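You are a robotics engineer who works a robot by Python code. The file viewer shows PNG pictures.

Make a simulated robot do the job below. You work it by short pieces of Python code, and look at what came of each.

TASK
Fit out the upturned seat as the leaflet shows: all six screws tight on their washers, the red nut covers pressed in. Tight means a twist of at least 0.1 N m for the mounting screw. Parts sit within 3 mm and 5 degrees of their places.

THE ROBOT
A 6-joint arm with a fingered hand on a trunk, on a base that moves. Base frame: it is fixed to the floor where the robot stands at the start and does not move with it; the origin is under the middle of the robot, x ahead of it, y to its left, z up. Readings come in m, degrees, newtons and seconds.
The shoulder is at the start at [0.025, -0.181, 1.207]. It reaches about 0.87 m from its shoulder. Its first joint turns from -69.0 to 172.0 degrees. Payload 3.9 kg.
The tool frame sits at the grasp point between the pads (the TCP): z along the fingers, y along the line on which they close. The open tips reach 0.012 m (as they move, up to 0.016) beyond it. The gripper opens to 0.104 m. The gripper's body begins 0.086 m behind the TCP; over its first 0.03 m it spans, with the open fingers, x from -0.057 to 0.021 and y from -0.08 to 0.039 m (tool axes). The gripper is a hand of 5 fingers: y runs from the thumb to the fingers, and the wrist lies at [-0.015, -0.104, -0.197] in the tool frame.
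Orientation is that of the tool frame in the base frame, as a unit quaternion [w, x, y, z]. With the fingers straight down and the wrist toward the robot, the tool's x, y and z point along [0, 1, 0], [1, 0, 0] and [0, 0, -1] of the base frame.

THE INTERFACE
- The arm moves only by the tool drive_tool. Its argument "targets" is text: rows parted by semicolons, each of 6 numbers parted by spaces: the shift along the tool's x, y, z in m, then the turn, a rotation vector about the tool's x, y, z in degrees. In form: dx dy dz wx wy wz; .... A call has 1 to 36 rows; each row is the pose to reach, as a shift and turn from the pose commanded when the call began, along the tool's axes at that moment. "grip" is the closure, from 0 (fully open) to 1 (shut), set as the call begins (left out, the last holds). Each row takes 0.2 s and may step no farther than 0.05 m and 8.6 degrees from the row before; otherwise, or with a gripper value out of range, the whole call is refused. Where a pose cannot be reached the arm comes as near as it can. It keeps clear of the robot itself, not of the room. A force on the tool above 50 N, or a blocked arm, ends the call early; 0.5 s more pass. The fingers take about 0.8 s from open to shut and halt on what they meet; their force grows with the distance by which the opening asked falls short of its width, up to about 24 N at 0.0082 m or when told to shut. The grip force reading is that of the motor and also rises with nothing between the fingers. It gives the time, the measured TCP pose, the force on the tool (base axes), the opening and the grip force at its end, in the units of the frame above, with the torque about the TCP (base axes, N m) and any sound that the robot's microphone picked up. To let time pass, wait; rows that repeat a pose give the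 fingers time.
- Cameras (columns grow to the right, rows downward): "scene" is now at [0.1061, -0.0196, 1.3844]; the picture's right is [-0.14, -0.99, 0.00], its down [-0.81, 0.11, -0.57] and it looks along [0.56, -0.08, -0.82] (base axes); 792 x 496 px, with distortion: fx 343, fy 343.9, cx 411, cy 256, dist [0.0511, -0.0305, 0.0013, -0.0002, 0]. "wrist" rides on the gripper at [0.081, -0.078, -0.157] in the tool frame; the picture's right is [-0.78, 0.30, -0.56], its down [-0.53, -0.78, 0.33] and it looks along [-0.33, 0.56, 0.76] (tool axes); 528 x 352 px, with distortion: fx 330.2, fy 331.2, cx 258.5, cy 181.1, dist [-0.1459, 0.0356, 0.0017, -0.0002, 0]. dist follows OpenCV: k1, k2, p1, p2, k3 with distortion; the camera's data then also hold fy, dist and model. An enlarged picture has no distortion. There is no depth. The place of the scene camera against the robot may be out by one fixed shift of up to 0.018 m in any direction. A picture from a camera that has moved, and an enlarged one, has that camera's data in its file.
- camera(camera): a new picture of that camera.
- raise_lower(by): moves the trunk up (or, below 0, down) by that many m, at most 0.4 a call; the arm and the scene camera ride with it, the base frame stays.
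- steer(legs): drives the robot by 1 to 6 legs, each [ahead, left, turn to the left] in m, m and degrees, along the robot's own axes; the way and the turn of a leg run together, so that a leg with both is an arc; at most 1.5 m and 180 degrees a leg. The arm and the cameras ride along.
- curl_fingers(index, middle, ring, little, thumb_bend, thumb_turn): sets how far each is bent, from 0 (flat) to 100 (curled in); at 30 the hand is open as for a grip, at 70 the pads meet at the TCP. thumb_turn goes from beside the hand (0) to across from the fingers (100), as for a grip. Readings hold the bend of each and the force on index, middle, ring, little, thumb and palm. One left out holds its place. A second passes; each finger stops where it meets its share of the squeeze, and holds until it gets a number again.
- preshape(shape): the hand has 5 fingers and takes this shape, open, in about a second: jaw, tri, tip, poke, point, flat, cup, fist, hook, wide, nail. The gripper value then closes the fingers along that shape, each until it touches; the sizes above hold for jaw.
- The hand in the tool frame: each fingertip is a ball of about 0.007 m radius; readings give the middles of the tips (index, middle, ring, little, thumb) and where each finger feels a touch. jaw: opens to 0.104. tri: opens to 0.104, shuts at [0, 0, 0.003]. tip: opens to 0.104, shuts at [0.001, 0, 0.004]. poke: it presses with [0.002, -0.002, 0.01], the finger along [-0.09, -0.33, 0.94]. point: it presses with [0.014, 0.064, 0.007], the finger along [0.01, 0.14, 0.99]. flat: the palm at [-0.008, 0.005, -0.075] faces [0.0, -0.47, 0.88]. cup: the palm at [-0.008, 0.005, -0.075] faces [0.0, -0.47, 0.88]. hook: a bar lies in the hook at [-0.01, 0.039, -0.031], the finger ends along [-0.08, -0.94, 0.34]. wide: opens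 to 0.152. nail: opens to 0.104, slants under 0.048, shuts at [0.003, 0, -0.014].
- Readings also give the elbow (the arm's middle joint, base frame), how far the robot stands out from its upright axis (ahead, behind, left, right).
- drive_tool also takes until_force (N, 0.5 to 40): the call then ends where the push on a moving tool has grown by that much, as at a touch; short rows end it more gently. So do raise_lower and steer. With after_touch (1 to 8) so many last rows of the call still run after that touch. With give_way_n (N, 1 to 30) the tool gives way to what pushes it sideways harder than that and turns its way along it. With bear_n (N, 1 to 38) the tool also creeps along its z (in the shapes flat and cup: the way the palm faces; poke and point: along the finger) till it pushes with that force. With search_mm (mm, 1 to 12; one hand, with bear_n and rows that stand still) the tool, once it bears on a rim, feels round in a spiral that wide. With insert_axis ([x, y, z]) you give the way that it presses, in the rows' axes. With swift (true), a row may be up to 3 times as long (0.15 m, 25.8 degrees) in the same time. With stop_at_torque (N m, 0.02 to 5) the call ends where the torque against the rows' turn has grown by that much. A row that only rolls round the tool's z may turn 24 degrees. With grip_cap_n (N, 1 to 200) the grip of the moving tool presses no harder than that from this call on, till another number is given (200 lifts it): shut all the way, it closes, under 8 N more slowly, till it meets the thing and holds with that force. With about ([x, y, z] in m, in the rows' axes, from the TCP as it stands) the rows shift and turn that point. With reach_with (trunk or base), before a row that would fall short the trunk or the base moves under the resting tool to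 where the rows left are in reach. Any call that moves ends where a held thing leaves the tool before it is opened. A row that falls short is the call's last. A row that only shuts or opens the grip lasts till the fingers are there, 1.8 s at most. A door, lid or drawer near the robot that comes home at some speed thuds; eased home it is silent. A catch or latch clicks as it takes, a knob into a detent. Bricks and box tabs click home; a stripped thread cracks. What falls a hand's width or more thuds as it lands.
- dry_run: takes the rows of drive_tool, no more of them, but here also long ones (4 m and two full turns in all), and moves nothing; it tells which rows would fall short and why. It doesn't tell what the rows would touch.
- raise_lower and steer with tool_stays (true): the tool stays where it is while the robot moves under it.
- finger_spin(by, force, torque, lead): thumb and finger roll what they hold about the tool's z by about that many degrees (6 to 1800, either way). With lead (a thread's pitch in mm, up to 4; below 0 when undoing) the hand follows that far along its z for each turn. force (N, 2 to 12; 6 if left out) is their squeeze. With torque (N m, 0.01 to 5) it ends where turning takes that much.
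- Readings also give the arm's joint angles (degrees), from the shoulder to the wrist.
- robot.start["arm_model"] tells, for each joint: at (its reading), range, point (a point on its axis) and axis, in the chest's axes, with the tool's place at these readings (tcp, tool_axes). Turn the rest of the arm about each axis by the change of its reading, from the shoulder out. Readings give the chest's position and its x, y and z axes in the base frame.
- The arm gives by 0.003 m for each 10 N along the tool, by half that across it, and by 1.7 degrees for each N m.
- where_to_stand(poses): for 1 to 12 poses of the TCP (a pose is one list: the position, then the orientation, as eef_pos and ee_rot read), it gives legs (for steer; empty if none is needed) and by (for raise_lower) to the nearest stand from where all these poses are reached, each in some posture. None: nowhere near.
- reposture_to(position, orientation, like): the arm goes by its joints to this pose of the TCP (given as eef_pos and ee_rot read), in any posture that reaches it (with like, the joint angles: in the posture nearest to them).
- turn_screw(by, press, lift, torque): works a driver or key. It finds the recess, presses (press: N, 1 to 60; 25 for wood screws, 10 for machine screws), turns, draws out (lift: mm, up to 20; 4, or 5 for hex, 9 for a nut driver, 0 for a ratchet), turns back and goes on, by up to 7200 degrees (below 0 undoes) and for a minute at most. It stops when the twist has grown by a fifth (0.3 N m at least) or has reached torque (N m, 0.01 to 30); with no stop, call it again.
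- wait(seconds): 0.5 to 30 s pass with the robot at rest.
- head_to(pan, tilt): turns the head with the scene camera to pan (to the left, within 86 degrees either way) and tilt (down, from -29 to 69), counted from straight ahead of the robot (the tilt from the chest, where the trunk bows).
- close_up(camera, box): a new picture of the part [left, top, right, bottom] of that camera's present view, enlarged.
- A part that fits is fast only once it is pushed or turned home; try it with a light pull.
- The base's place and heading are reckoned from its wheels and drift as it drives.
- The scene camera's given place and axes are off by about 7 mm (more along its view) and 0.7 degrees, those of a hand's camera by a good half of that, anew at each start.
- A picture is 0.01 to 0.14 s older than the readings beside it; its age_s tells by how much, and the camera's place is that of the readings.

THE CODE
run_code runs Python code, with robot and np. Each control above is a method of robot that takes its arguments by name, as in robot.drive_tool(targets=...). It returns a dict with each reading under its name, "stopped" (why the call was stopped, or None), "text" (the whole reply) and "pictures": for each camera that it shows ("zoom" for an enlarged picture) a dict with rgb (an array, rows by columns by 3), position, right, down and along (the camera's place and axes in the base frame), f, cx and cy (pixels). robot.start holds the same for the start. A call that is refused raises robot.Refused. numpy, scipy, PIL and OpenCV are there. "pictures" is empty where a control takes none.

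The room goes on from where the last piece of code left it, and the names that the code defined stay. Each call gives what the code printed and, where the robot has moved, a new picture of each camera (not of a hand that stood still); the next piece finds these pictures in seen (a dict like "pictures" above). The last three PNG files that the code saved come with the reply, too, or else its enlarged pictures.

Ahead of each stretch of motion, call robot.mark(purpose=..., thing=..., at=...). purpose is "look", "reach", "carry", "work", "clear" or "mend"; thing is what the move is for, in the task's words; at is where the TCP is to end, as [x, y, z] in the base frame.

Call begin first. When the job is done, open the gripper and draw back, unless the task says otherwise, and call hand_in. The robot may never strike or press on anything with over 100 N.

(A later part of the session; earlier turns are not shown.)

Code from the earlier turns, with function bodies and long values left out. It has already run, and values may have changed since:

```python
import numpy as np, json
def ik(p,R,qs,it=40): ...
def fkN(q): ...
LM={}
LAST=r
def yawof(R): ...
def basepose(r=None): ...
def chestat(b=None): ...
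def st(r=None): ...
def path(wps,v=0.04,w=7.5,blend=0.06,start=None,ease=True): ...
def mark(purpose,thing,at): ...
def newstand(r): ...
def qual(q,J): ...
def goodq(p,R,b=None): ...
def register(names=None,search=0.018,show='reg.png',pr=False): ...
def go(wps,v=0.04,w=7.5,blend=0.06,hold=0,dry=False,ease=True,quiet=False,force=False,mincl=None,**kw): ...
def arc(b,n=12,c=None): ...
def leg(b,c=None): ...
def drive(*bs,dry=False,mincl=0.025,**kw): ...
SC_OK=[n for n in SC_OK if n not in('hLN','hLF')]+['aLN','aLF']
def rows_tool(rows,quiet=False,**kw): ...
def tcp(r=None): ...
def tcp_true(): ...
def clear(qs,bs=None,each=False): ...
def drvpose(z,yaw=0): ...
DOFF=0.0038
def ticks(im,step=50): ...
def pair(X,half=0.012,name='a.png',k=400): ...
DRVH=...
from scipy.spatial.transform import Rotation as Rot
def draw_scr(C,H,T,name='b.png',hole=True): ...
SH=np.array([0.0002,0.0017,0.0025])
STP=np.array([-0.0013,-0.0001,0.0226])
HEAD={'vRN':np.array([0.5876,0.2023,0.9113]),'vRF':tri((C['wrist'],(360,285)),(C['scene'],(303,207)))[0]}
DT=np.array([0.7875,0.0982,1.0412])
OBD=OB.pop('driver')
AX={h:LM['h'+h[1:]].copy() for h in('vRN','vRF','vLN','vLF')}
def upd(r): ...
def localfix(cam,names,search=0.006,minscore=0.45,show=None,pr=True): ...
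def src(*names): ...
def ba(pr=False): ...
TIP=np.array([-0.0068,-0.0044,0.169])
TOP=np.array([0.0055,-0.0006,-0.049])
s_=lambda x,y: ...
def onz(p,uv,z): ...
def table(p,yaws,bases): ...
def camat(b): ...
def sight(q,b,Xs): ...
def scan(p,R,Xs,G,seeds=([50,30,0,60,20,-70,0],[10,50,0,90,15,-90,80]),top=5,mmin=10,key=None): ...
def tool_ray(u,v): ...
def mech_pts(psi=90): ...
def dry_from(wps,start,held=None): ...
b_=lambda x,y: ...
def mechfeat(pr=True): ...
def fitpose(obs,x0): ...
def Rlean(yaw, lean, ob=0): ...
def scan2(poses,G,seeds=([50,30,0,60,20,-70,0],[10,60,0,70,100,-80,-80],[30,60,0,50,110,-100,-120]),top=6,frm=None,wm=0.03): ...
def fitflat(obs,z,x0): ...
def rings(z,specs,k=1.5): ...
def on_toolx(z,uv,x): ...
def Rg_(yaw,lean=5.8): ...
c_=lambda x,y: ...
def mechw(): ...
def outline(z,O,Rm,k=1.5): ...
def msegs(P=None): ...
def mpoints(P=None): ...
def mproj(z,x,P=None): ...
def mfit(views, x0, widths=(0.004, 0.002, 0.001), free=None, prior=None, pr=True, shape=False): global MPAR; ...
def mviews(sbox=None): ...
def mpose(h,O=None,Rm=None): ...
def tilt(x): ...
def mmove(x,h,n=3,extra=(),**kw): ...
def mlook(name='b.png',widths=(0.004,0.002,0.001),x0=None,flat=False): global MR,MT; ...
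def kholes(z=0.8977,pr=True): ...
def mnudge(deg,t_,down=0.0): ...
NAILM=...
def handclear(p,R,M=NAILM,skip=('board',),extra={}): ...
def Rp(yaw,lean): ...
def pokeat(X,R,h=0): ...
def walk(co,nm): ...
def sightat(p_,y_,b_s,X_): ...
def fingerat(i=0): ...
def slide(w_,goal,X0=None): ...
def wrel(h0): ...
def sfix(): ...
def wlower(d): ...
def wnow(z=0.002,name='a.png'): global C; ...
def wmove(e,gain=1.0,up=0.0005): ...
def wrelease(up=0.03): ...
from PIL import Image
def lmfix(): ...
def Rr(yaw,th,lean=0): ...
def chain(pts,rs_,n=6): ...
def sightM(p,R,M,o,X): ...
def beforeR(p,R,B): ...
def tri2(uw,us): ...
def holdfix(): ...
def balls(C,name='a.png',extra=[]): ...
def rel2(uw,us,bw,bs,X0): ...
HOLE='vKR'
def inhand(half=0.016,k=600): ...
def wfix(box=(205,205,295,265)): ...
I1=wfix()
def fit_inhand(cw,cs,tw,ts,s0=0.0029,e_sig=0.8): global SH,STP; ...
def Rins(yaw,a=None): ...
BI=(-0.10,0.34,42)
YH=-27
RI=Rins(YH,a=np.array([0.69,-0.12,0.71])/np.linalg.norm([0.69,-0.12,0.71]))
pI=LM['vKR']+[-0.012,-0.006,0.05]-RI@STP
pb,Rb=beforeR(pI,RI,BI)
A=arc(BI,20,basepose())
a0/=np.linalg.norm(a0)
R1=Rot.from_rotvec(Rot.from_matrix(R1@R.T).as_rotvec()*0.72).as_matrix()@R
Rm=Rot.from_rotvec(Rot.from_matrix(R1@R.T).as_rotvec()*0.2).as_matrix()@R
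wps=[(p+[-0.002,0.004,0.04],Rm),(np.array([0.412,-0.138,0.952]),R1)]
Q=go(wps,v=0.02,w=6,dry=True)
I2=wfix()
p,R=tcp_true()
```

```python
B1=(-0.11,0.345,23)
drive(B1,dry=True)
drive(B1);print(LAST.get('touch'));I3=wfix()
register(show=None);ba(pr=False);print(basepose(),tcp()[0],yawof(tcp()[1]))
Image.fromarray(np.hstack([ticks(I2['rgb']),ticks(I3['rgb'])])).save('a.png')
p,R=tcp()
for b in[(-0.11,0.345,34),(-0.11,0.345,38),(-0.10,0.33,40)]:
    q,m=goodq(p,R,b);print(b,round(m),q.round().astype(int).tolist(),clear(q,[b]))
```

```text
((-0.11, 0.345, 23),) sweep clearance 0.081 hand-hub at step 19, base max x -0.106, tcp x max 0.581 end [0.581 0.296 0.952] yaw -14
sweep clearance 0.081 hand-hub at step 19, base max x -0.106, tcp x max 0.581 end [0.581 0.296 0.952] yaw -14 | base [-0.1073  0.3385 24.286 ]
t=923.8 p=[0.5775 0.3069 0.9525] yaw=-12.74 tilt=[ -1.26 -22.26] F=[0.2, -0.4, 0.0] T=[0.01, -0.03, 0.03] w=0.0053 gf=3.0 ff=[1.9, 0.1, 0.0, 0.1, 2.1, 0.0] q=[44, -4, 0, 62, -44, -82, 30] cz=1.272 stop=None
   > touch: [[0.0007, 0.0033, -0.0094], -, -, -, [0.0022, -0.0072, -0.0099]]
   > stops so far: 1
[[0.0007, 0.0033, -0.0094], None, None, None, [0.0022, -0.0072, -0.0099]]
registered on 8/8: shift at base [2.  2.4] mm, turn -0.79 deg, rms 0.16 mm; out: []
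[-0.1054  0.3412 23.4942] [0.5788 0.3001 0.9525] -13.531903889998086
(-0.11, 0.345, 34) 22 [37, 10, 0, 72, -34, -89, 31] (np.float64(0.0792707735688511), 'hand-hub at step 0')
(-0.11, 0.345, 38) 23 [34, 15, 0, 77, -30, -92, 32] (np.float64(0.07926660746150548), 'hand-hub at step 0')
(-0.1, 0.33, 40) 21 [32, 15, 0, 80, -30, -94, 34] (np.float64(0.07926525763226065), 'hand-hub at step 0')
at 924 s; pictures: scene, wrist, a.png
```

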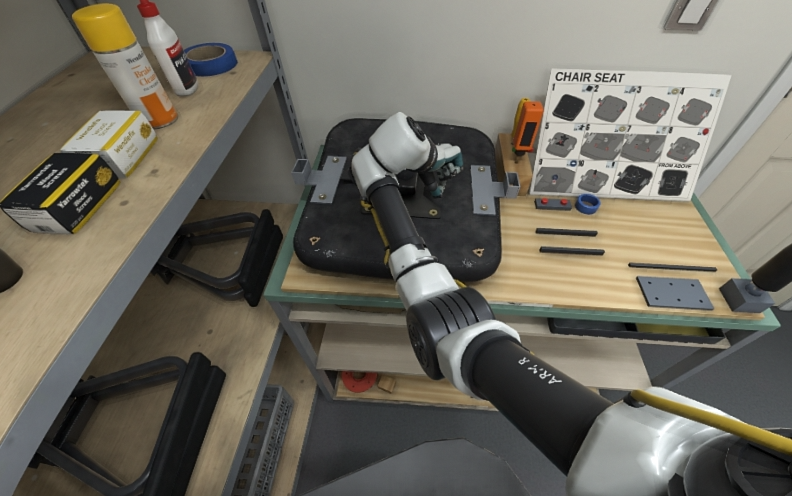

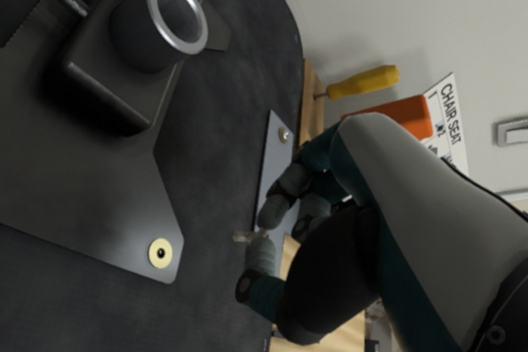

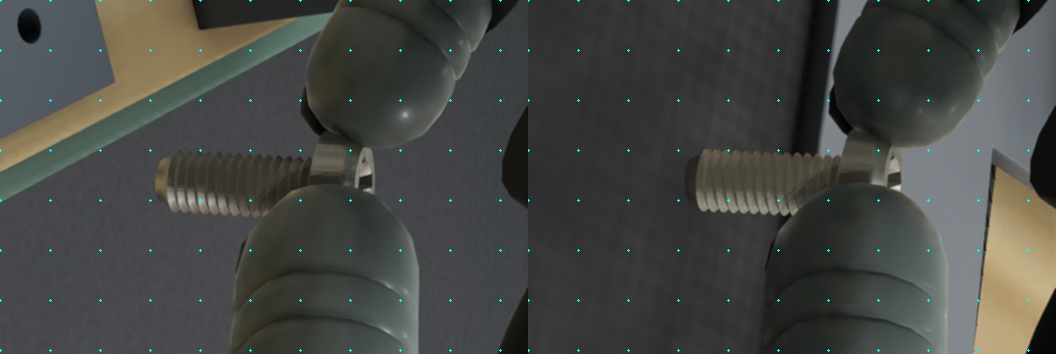

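```python
res=[]
for x in(-0.12,-0.1,-0.08):
  for y in(0.26,0.30,0.34):
    for h in(40,44,48,52):
      for yw in(-35,-30,-25):
        b=(x,y,h);R_=Rins(yw,a0);p_=LM['vKR']+[0,0,0.002]-R_@STP;c,Rc=chestat(b)
        q,n,_=ik(Rc.T@(p_-c),Rc.T@R_,np.array([42,5,0,45,-55,-97,48.]))
        if n>5e-4: continue
        m=qual(q[None],fkN(q[None])[2])[0];s_=sight(q,b,[LM['vKR'],LM['cR'],LM['cL']])
        if m>12 and s_[0]>15: res.append((sightM(p_,R_,NAILM,camat(b)[0],LM['vKR']+[0,0,0.003]),round(m),b,yw,s_,q.round().astype(int).tolist()))
for r_ in sorted(res,reverse=True)[:10]: print(r_)
```

```text
(0, 18, (-0.12, 0.3, 48), -25, [28, -2, 45], [45, 14, 0, 39, -49, -97, 49])
(0, 17, (-0.1, 0.34, 40), -30, [31, 3, 45], [46, 8, 0, 38, -53, -98, 50])
(0, 17, (-0.1, 0.3, 44), -25, [36, 4, 42], [44, 9, 0, 41, -52, -98, 48])
(0, 16, (-0.08, 0.3, 40), -25, [44, 12, 39], [44, 4, 0, 43, -56, -98, 47])
(0, 16, (-0.1, 0.26, 48), -25, [25, -7, 40], [47, 10, 0, 36, -51, -99, 51])
(0, 16, (-0.12, 0.34, 44), -30, [22, -4, 48], [47, 13, 0, 35, -49, -97, 51])
(0, 15, (-0.08, 0.26, 44), -25, [33, -1, 38], [47, 4, 0, 38, -55, -100, 51])
(0, 15, (-0.1, 0.3, 48), -25, [37, 5, 44], [40, 13, 0, 47, -49, -100, 47])
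(0, 15, (-0.1, 0.3, 44), -30, [20, -8, 45], [49, 9, 0, 34, -51, -100, 53])
(0, 15, (-0.1, 0.3, 40), -25, [31, 1, 40], [48, 5, 0, 34, -55, -95, 50])
at 924 s; pictures: none, as the robot has not moved
```

```python
BI=(-0.10,0.335,42);YH=-27
r=robot.steer(legs=[leg(np.array(BI,float),basepose())],tool_stays=True);newstand(r);upd(r);st(r);print(basepose())
I4=wfix();register(show=None);ba(pr=False);print(basepose(),tcp()[0])
Image.fromarray(np.hstack([ticks(I3['rgb']),ticks(I4['rgb'])])).save('a.png')
localfix('wrist',['vKR'],0.006,0.5);sfix()
p,R=tcp_true();C=pair(p+R@(SH+STP)/2,0.016,'b.png',700)
```

```text
t=927.3 p=[0.5805 0.3069 0.9528] yaw=-12.99 tilt=[ -1.47 -22.28] F=[-0.2, 0.2, -0.3] T=[-0.02, -0.01, -0.01] w=0.0053 gf=3.1 ff=[2.0, 0.0, 0.0, 0.0, 2.0, 0.0] q=[29, 18, 0, 83, -28, -97, 34] cz=1.273 stop=None
   > touch: [[0.0006, 0.0024, -0.0086], -, -, -, [0.0018, -0.0073, -0.0113]]
   > stops so far: 1
[-0.1008  0.3362 42.4942]
registered on 4/4: shift at base [0.3 1.5] mm, turn -0.36 deg, rms 0.09 mm; out: []
[-0.1005  0.3379 42.1228] [0.5805 0.3043 0.9528]
localfix wrist ['vKR'] e/sig [-2.1  1.4 -1.7 -1.7 -1.3  0.6] max res 0.5
at 927 s; pictures: scene, wrist, a.png, b.png
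```

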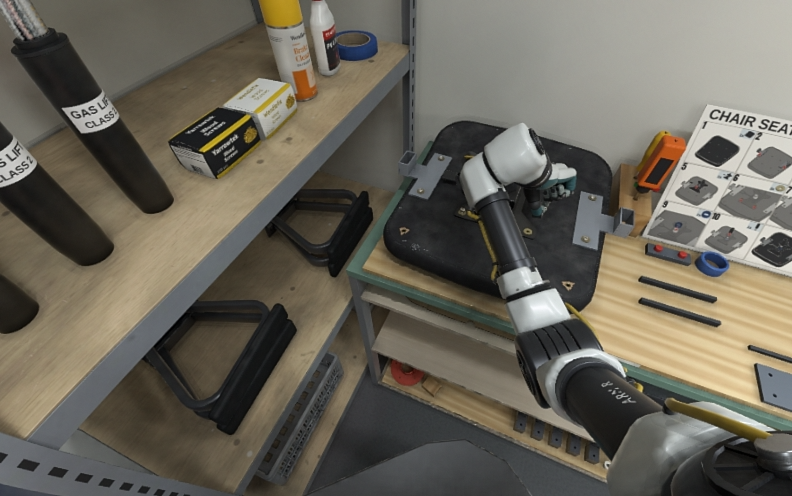

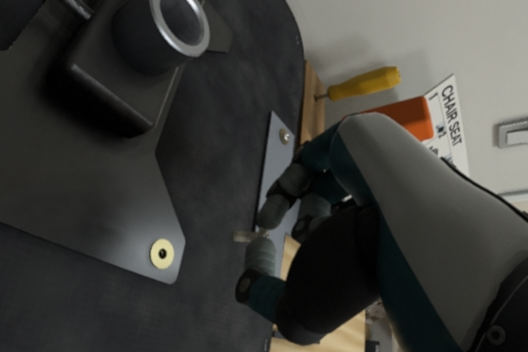

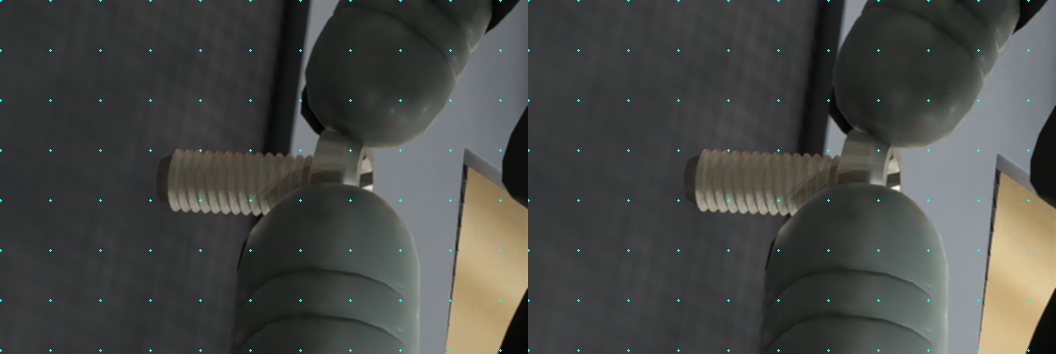

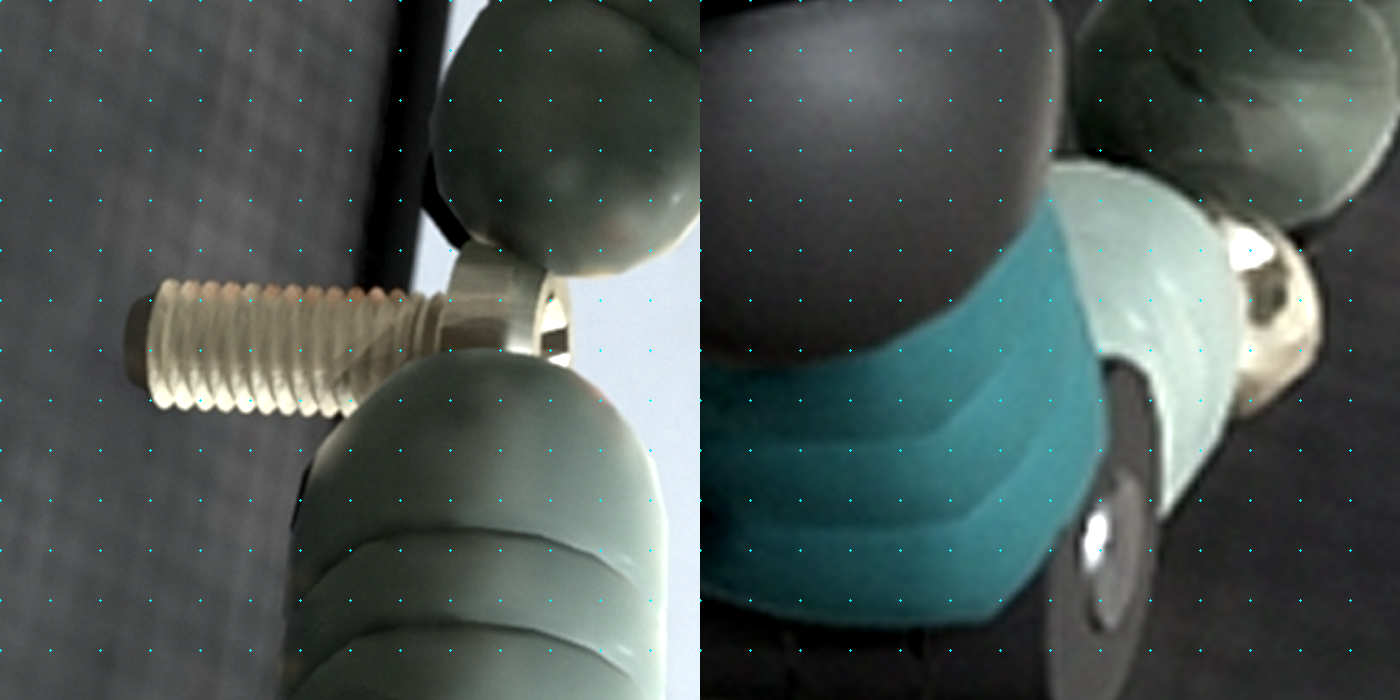

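```python
RI=Rins(YH,a0);pt,Rt=tcp_true();p,R=tcp()
goal=LM[HOLE]+[0,0,0.011]-RI@STP;wps=[(goal+(p-pt)*0.7,RI)]
Q=go(wps,v=0.02,w=5,dry=True)
print(min((handclear(p_,R_,NAILM,skip=('board',)) for p_,R_ in path(wps,0.02,5)),key=lambda t:t[0]))
go(wps,v=0.02,w=5)
localfix('wrist',['vKR'],0.006,0.4,show='m.png');localfix('scene',['vKR','cL','cR'],0.003,0.5)
p,R=tcp_true();C=pair(LM[HOLE]+[0,0,0.016],0.022,'b.png',700);draw_scr(C,p+R@SH,p+R@STP,'b.png')
```

```text
rows 7, model err 0.0000, quality 16 (end 16), clearance 0.033 hand-hub at step 6, end q [42, 10, 0, 46, -52, -99, 45]
every row is in reach
(np.float64(0.019003171646400537), 'thumb', 'seat')
t=928.9 p=[0.566  0.3109 0.9197] yaw=-27.01 tilt=[-13.53 -37.91] F=[-0.8, -0.3, -1.1] T=[-0.02, -0.01, 0.05] w=0.0053 gf=3.1 ff=[1.9, 0.0, 0.0, 0.0, 1.9, 0.0] q=[42, 10, 0, 48, -52, -100, 45] cz=1.273 stop=None
   > touch: [[0.0014, 0.0028, -0.009], -, -, -, [0.002, -0.0066, -0.0101]]
   > joints allow a turn about the tool's z of: [20.0, -120.0]
   > stops so far: 1
localfix wrist ['vKR'] e/sig [-1.8  0.4 -1.3 -1.2 -0.5  1.3] max res 0.4
localfix scene ['vKR', 'cL', 'cR'] e/sig [-0.2 -0.   0.1  0.1  0.  -0.1] max res 0.2
at 929 s; pictures: scene, wrist, m.png, b.png
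```

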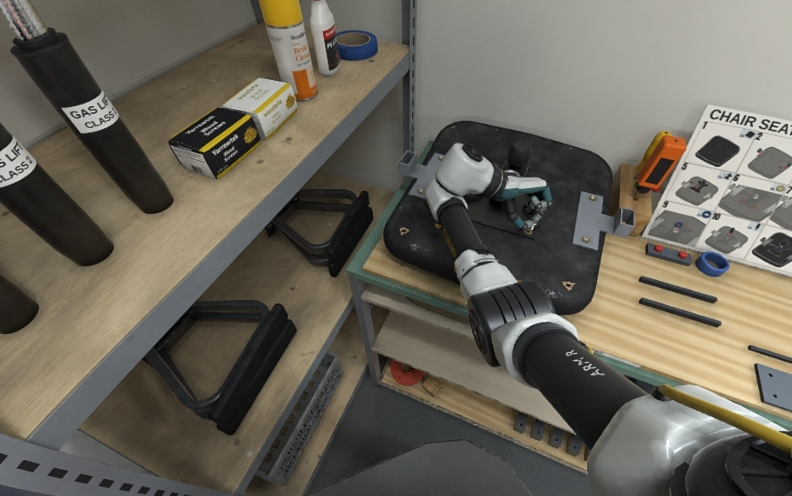

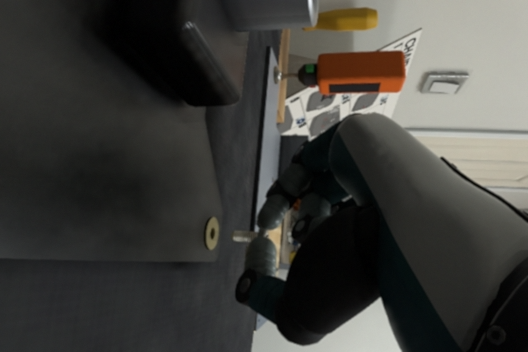

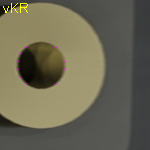

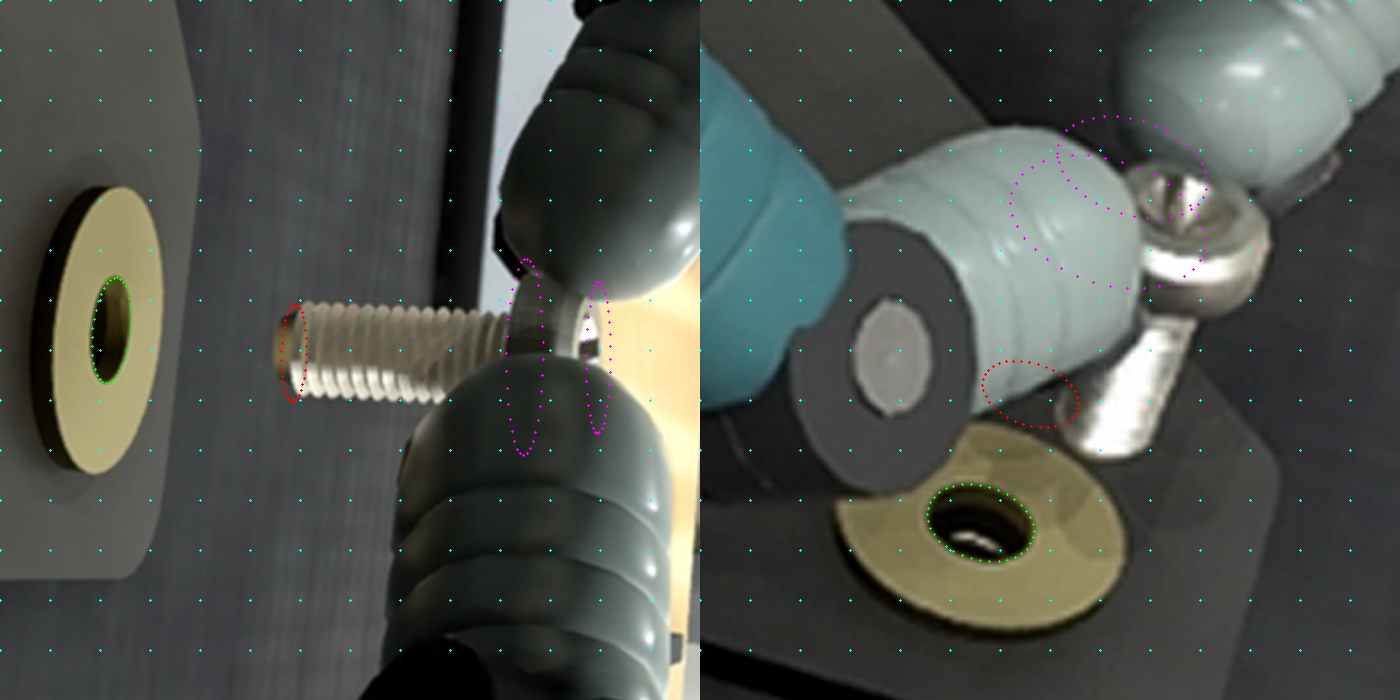

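```python
X0=LM[HOLE]
xt,ft=rel2((281,349),(401,433),(111,330),(281,523),X0);xh,fh=rel2((588,355),(484,205),(111,330),(281,523),X0)
print(xt,ft);print(xh,fh);a_=(xt-xh);print(np.linalg.norm(a_),np.degrees(a_[:2]/np.linalg.norm(a_)))
pt,Rt=tcp_true();print(Rt.T@a_/np.linalg.norm(a_))
draw_scr(C,X0+xh/1000,X0+xt/1000,'b.png')
print(AX['vKR'],LM['vKR'])
```

```text
[-0.1135 -4.6876 10.1751] [ 0.6813 -0.4895 -0.3791  0.7103]
[ 0.8276 -4.1856 30.2215] [-0.748   0.5494  0.3522 -0.8162]
20.074731951594014 [-2.6859 -1.4328]
[ 0.6599 -0.1567  0.7348]
[0.5653 0.3216 0.8948] [0.566  0.3216 0.8992]
at 929 s; pictures: b.png
```

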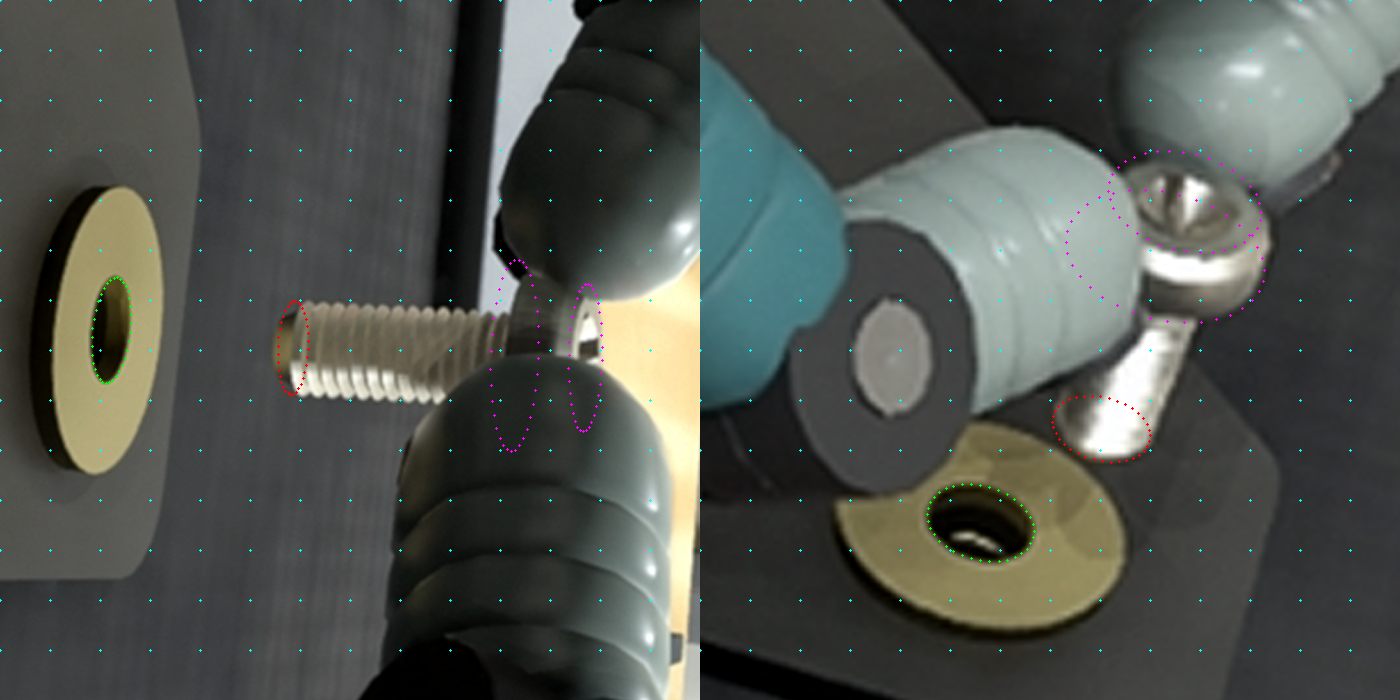

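```python
p,R=tcp();dl=np.array([-0.0002,0.0047,-0.0076])
r=rows_tool([R.T@(dl*np.array(k)) for k in[(0.5,0.5,0.3),(0.9,0.9,0.7),(1,1,1)]])
localfix('wrist',['vKR'],0.006,0.4);localfix('scene',['cL','cR'],0.003,0.5)
C=pair(LM[HOLE]+[0,0,0.004],0.013,'b.png',700);print((tcp()[0]-p)*1000)
```

```text
t=929.8 p=[0.5657 0.3149 0.9111] yaw=-26.93 tilt=[-13.51 -37.87] F=[-0.8, -0.6, 0.7] T=[0.02, 0.0, 0.0] w=0.0053 gf=2.7 ff=[1.9, 0.0, 0.0, 0.0, 1.8, 0.0] q=[42, 9, 0, 45, -53, -99, 47] cz=1.273 stop=None
   > touch: [[0.001, 0.0033, -0.0086], -, -, -, [0.0024, -0.0067, -0.0113]]
   > joints allow a turn about the tool's z of: [20.0, -120.0]
   > stops so far: 1
localfix wrist ['vKR'] e/sig [-1.9  0.4 -1.4 -1.3 -0.4  1.4] max res 0.4
localfix scene ['cL', 'cR'] e/sig [-0.1 -0.   0.3  0.1  0.  -0.1] max res 0.1
[-0.3128  4.0759 -8.6766]
at 930 s; pictures: scene, wrist, b.png
```

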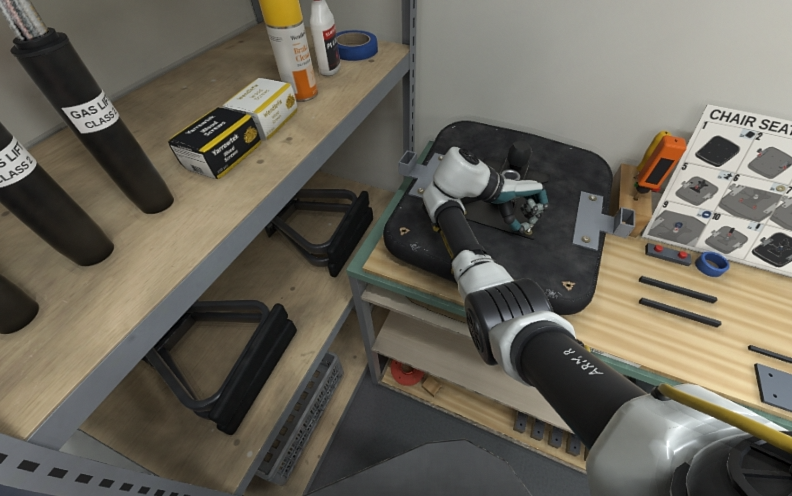

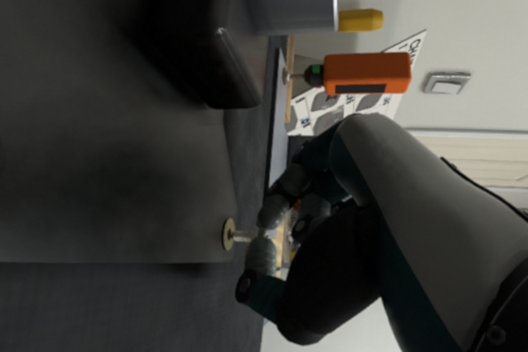

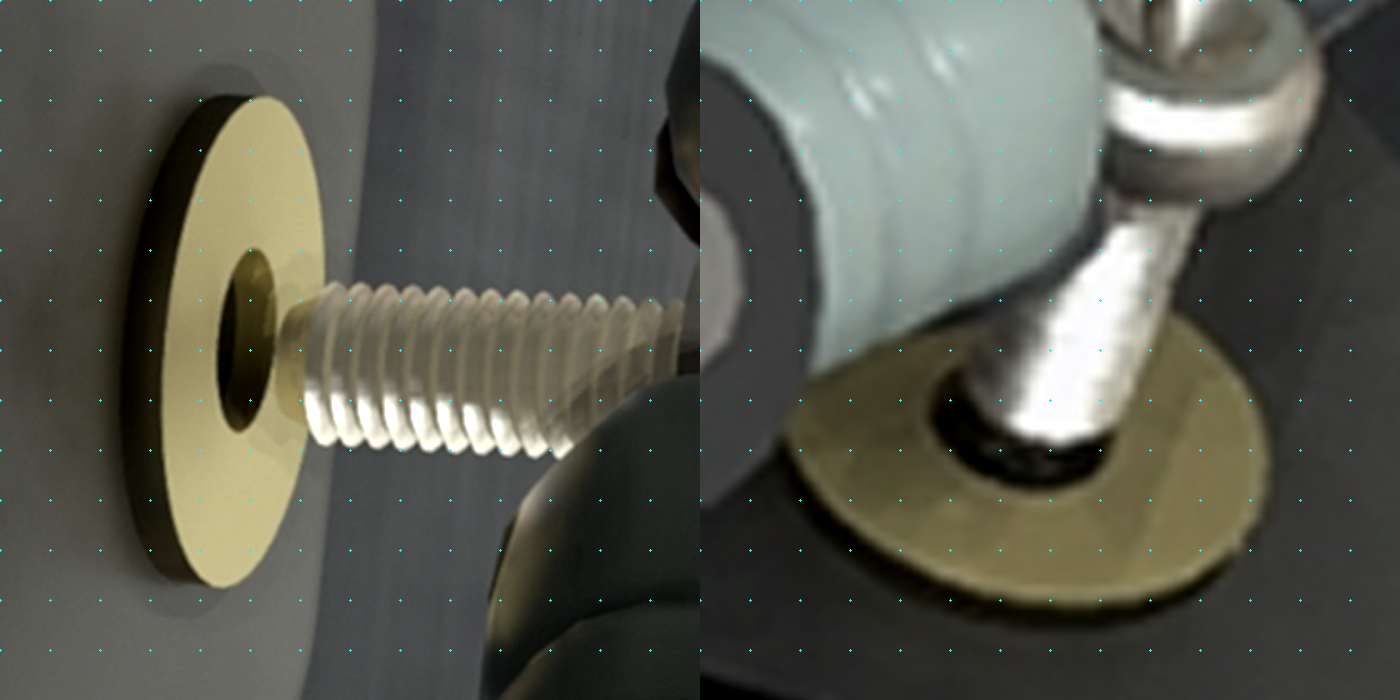

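```python
xt,ft=rel2((289,360),(340,398),(246,340),(322,424),X0);print(xt,ft)
pt,Rt=tcp_true();print([handclear(pt-[0,0,z_],Rt,NAILM,skip=('board',)) for z_ in(0,0.005,0.007)])
```

```text
[-0.4978 -0.1887  1.8103] [ 0.8296 -0.6068 -0.4774  0.895 ]
[(np.float64(0.011854213398986966), 'thumb', 'seat'), (np.float64(0.006854213398986961), 'thumb', 'seat'), (np.float64(0.004854213398986959), 'thumb', 'seat')]
at 930 s; pictures: none, as the robot has not moved
```

```python
p,R=tcp()
r=rows_tool([R.T@np.array([0.0002,0.0003,-z_]) for z_ in(0.001,0.002,0.003,0.004,0.005,0.006)])
localfix('scene',['cL','cR'],0.003,0.5)
C=pair(LM[HOLE]+[0,0,0.006],0.016,'b.png',700);print((tcp()[0]-p)*1000)
```

```text
t=931.2 p=[0.5653 0.3159 0.9057] yaw=-26.99 tilt=[-13.58 -37.82] F=[-0.7, -0.3, -0.6] T=[0.0, 0.0, -0.02] w=0.0053 gf=2.6 ff=[1.9, 0.1, 0.0, 0.0, 1.9, 0.0] q=[42, 9, 0, 44, -53, -98, 47] cz=1.273 stop=None
   > touch: [[0.0005, 0.0033, -0.0095], -, -, -, [0.0022, -0.0073, -0.0105]]
   > joints allow a turn about the tool's z of: [20.0, -110.0]
   > stops so far: 1
localfix scene ['cL', 'cR'] e/sig [-0.1 -0.   0.3  0.2  0.1 -0.2] max res 0.1
[-0.3908  0.9443 -5.3642]
at 931 s; pictures: scene, wrist, b.png
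```

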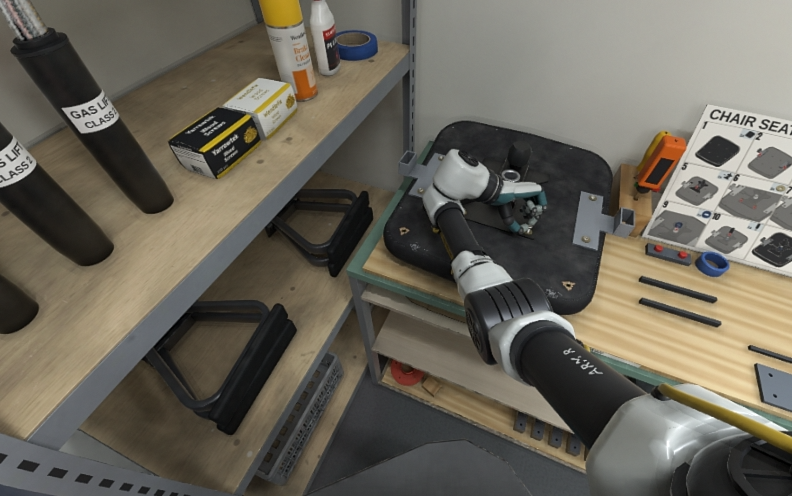

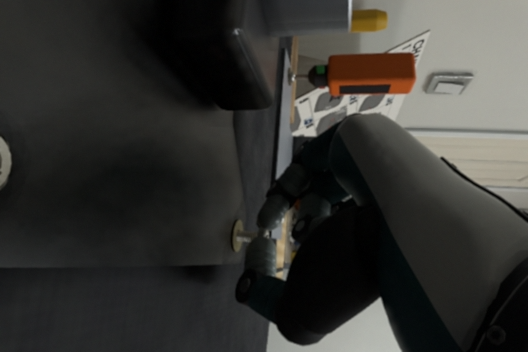

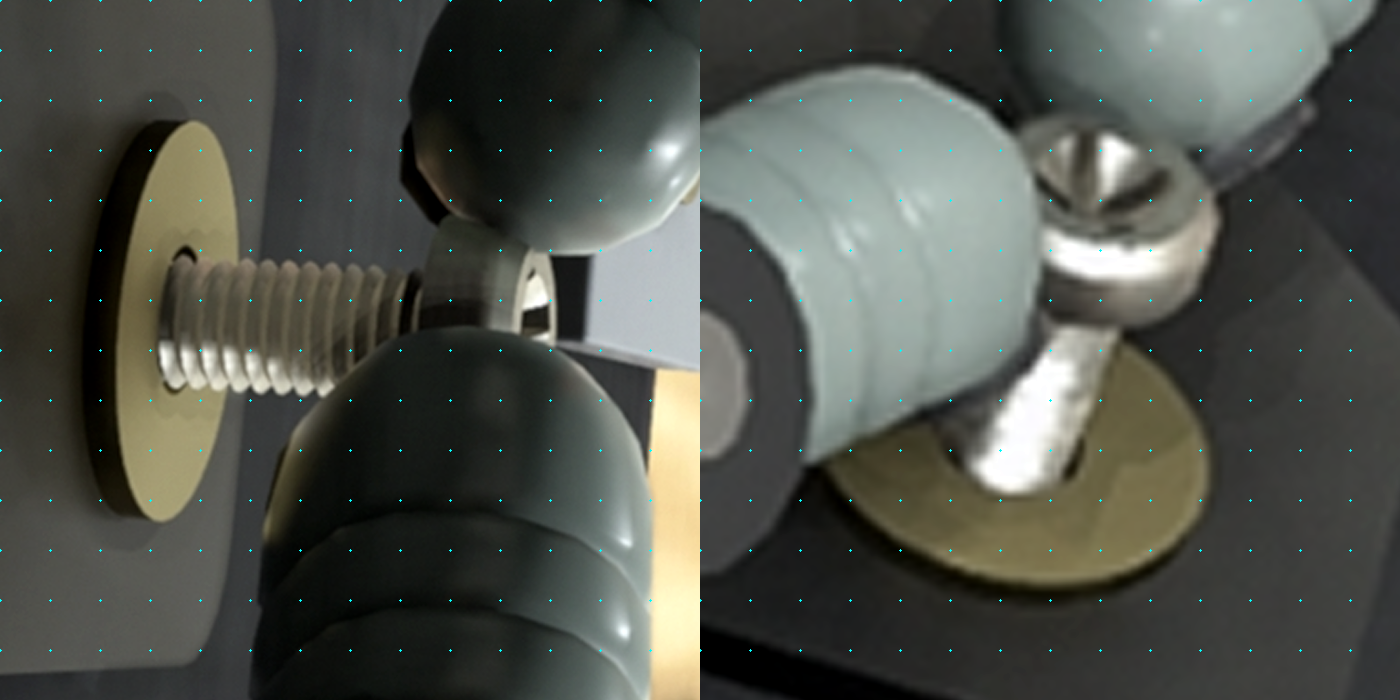

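```python
p,R=tcp()
r=rows_tool([R.T@np.array([0.0001,0,-z_]) for z_ in(0.001,0.002,0.003)])
mark('clear','screw',LM[HOLE]+[0,0,0.03])
r=rows_tool([R.T@np.array([0,0,z_]) for z_ in(0,0,0.004,0.011,0.02)],grip=0.78)
localfix('scene',['cL','cR'],0.003,0.5)
C=pair(LM[HOLE]+[0,0,0.005],0.014,'b.png',700)
```

```text
t=932.1 p=[0.5643 0.3153 0.9033] yaw=-27.01 tilt=[-13.63 -37.84] F=[-0.5, 1.0, -0.2] T=[-0.01, 0.03, -0.01] w=0.0053 gf=3.2 ff=[1.9, 0.0, 0.0, 0.0, 1.9, 0.0] q=[42, 9, 0, 44, -53, -98, 48] cz=1.273 stop=None
   > touch: [[0.0013, 0.0032, -0.0089], -, -, -, [0.0019, -0.0063, -0.0104]]
   > joints allow a turn about the tool's z of: [20.0, -110.0]
   > stops so far: 1
t=934.1 p=[0.5649 0.3163 0.9219] yaw=-27.00 tilt=[-13.47 -37.74] F=[-0.1, 0.0, -0.2] T=[0.01, 0.0, 0.0] w=0.0233 gf=0.1 ff=[0.1, 0.0, 0.0, 0.0, 0.0, 0.0] q=[42, 9, 0, 47, -53, -100, 45] cz=1.273 stop=None
   > joints allow a turn about the tool's z of: [20.0, -120.0]
   > stops so far: 1
localfix scene ['cL', 'cR'] e/sig [-0.1 -0.   0.2  0.1  0.1 -0.1] max res 0.1
at 934 s; pictures: scene, wrist, b.png
```

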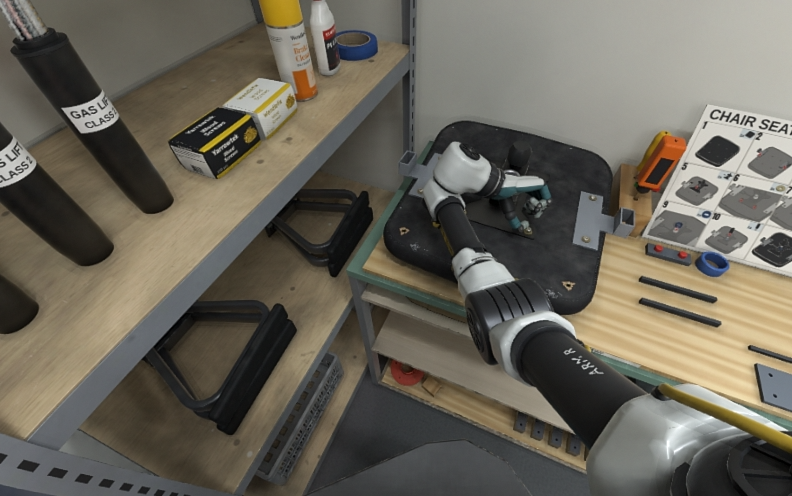

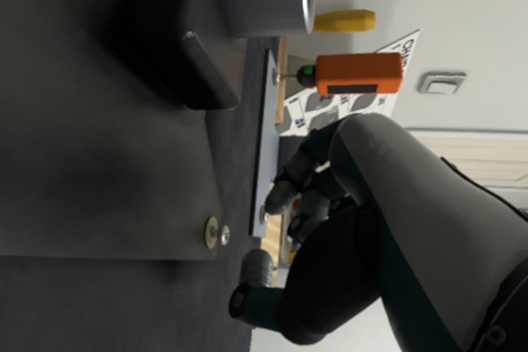

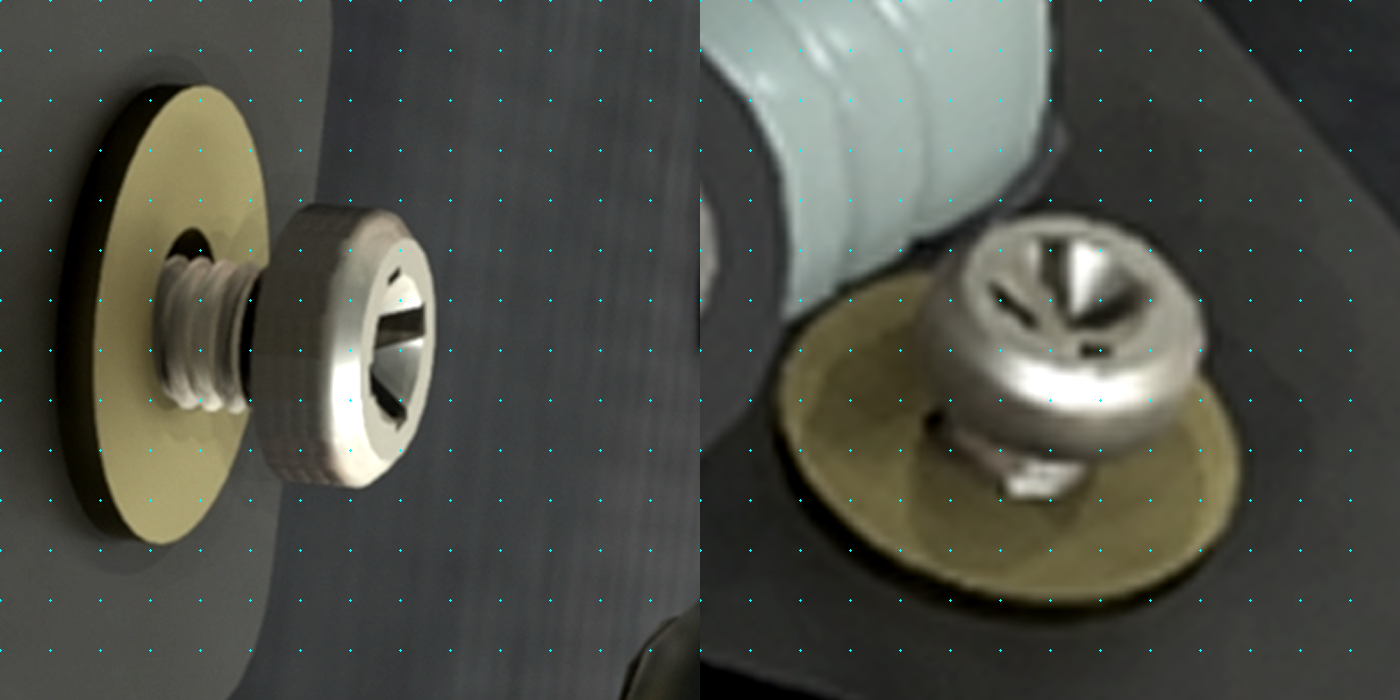

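```python
xh,fh=rel2((397,349),(376,295),(181,315),(310,432),X0);print(xh,fh)
HEAD['vKR']=np.r_[AX['vKR'][:2],0.8992+0.0094];SC_OK.remove('vKR')
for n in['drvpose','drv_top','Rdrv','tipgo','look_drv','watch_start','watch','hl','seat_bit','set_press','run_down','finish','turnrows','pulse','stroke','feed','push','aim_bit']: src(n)
print(DT,TOP,TIP,DRVH,OBD)
```

```text
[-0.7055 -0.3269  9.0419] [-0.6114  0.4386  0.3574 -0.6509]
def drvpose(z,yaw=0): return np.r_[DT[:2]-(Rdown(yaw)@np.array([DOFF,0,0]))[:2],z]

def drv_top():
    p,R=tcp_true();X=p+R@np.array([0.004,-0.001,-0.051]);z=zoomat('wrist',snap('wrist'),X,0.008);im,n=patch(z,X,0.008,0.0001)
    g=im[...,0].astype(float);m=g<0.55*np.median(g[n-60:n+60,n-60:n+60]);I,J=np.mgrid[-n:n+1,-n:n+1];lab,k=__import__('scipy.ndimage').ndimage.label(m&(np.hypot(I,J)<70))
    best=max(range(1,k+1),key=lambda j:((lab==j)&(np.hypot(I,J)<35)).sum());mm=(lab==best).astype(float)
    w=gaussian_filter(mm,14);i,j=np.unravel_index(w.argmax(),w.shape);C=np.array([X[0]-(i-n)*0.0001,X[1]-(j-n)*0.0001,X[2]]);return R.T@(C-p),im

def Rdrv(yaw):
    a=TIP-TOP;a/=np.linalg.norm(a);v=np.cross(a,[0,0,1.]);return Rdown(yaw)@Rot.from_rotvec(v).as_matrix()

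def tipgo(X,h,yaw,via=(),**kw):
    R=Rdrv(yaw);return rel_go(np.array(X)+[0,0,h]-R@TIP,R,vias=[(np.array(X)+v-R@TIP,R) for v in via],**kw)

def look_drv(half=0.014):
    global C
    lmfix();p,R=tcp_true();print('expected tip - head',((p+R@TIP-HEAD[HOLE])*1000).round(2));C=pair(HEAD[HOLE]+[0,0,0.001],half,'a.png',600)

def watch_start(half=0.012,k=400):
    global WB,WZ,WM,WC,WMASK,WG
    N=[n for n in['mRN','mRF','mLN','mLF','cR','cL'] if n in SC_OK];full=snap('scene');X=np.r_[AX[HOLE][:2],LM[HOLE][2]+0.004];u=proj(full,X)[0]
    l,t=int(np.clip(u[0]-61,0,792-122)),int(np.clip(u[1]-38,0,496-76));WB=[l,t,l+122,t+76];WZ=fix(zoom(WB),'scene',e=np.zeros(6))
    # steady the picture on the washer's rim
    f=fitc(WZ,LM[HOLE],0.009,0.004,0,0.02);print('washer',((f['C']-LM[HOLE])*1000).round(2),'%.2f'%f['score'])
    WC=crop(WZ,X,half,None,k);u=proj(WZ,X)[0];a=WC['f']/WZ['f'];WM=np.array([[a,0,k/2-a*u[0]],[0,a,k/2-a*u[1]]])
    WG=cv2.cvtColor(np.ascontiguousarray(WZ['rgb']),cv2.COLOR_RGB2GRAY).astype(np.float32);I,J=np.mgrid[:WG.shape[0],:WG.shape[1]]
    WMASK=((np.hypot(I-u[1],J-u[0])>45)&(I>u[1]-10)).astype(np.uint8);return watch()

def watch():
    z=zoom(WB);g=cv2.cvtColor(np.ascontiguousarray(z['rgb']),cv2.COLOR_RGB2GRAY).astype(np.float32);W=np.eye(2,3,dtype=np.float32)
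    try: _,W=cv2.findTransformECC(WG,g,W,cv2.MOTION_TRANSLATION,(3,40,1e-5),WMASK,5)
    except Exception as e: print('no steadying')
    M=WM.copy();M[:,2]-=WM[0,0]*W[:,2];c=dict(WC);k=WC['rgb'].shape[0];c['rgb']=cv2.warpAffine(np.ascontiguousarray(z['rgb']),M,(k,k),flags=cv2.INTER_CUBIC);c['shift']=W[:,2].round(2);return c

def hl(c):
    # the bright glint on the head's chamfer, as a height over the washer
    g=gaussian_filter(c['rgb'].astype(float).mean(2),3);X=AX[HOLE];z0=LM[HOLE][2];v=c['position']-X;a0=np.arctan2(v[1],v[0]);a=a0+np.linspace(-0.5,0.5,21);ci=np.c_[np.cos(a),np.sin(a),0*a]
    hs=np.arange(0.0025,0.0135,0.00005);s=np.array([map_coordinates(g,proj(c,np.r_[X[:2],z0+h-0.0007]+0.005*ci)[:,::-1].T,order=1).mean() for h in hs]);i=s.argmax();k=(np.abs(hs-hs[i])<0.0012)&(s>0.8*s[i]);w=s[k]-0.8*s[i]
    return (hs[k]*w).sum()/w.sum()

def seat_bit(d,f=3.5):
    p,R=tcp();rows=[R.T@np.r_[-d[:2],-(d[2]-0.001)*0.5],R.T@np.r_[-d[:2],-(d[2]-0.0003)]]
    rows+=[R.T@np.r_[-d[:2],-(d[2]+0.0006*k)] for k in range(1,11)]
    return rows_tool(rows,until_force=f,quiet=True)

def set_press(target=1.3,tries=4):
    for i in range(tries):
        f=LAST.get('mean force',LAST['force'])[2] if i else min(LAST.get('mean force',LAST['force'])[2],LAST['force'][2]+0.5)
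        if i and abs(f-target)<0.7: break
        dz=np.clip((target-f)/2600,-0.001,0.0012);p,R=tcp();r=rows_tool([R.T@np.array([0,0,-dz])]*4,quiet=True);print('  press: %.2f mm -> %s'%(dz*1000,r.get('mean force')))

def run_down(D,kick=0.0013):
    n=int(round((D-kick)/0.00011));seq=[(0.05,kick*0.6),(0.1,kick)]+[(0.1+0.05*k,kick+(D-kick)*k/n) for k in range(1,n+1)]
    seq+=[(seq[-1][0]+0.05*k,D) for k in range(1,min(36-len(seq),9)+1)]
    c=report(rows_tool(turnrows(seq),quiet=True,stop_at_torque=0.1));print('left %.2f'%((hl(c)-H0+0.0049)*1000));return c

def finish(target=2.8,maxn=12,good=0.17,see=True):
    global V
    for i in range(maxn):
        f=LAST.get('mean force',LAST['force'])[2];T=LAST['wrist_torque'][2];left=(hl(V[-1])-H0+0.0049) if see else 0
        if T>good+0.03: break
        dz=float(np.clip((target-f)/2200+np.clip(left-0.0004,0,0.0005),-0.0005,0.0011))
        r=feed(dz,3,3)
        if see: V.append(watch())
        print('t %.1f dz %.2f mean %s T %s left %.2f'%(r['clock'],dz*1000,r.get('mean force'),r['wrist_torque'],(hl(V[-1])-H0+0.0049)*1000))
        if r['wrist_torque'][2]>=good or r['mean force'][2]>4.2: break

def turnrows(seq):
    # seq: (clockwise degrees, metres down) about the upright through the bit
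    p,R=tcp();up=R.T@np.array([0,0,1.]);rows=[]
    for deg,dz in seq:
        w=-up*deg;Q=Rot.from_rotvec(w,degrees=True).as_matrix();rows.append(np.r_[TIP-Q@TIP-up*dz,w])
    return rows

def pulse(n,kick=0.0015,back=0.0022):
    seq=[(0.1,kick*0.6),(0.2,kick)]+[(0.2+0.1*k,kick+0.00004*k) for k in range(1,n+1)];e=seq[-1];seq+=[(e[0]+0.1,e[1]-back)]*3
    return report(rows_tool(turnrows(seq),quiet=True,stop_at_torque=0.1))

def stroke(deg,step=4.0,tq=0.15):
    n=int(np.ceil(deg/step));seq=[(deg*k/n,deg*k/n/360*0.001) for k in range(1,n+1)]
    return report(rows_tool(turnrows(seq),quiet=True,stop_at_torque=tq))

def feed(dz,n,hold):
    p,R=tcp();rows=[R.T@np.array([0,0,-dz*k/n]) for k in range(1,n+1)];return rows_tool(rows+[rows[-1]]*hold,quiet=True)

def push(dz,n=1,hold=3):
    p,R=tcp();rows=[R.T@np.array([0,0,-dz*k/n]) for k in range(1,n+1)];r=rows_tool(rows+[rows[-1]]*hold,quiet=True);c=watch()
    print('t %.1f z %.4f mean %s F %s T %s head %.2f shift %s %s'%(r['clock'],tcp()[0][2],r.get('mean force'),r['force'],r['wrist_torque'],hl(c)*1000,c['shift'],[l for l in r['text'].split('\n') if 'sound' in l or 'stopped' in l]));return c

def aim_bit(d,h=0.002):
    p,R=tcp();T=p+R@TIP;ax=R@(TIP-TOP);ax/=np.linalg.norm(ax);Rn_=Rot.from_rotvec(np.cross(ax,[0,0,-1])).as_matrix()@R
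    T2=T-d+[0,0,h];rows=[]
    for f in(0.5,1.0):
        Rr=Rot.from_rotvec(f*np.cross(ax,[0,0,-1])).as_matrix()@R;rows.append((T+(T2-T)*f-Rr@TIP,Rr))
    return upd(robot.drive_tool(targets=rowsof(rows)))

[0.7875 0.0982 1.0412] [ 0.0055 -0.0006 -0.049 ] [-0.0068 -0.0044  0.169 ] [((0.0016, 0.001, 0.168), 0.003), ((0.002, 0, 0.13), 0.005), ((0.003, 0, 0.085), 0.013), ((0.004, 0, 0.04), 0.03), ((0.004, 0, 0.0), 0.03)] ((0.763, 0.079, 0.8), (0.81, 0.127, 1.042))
at 934 s; pictures: none, as the robot has not moved
```

```python
print(DOFF,basepose())
def tryb(b,ykr,ykl):
    out=[]
    for p_,y_,X_ in[(drvpose(0.9895),0,LM['dh']),(drvpose(1.09),0,LM['dh']),(HEAD['vKR']+[0,0,0.169],ykr,HEAD['vKR']),(HEAD['vKL']+[0,0,0.169],ykl,HEAD['vKL'])]:
        q,m=goodq(p_,y_,b)
        if q is None: out.append(None);continue
        c=clear(q,[b],each=True);out.append((round(m),q.round().astype(int).tolist(),sight(q,b,[X_])[0],min(v for k,v in c.items() if k not in('hand','held'))))
    print(b,ykr,ykl);[print('    ',o) for o in out]
tryb((-0.04,0.25,32),10,30);tryb((-0.04,0.25,32),30,50);tryb((-0.04,0.3,32),20,40)
```

```text
0.0038 [-0.1005  0.338  42.1228]
(-0.04, 0.25, 32) 10 30
     (20, [58, 31, 0, 42, 11, -66, 10], 2, 0.069)
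     (23, [67, 31, 0, 45, 8, -77, 8], 12, 0.165)
     (7, [42, -1, 0, 103, -14, -108, 14], -38, 0.126)
     (-1, [52, -13, 0, 81, -14, -95, 4], -44, 0.173)
(-0.04, 0.25, 32) 30 50
     (20, [58, 31, 0, 42, 11, -66, 10], 2, 0.069)
     (23, [67, 31, 0, 45, 8, -77, 8], 12, 0.165)
     (6, [41, 7, 0, 106, 6, -109, 3], -2, 0.113)
     (4, [53, -8, 0, 82, 3, -98, -12], -25, 0.162)
(-0.04, 0.3, 32) 20 40
     (17, [58, 35, 0, 40, 16, -65, 6], 10, 0.069)
     (20, [67, 36, 0, 44, 13, -76, 4], 18, 0.165)
     (4, [37, 13, 0, 111, 6, -111, 12], 3, 0.104)
     (7, [48, -5, 0, 91, 0, -102, -5], -24, 0.146)
at 934 s; pictures: none, as the robot has not moved
```

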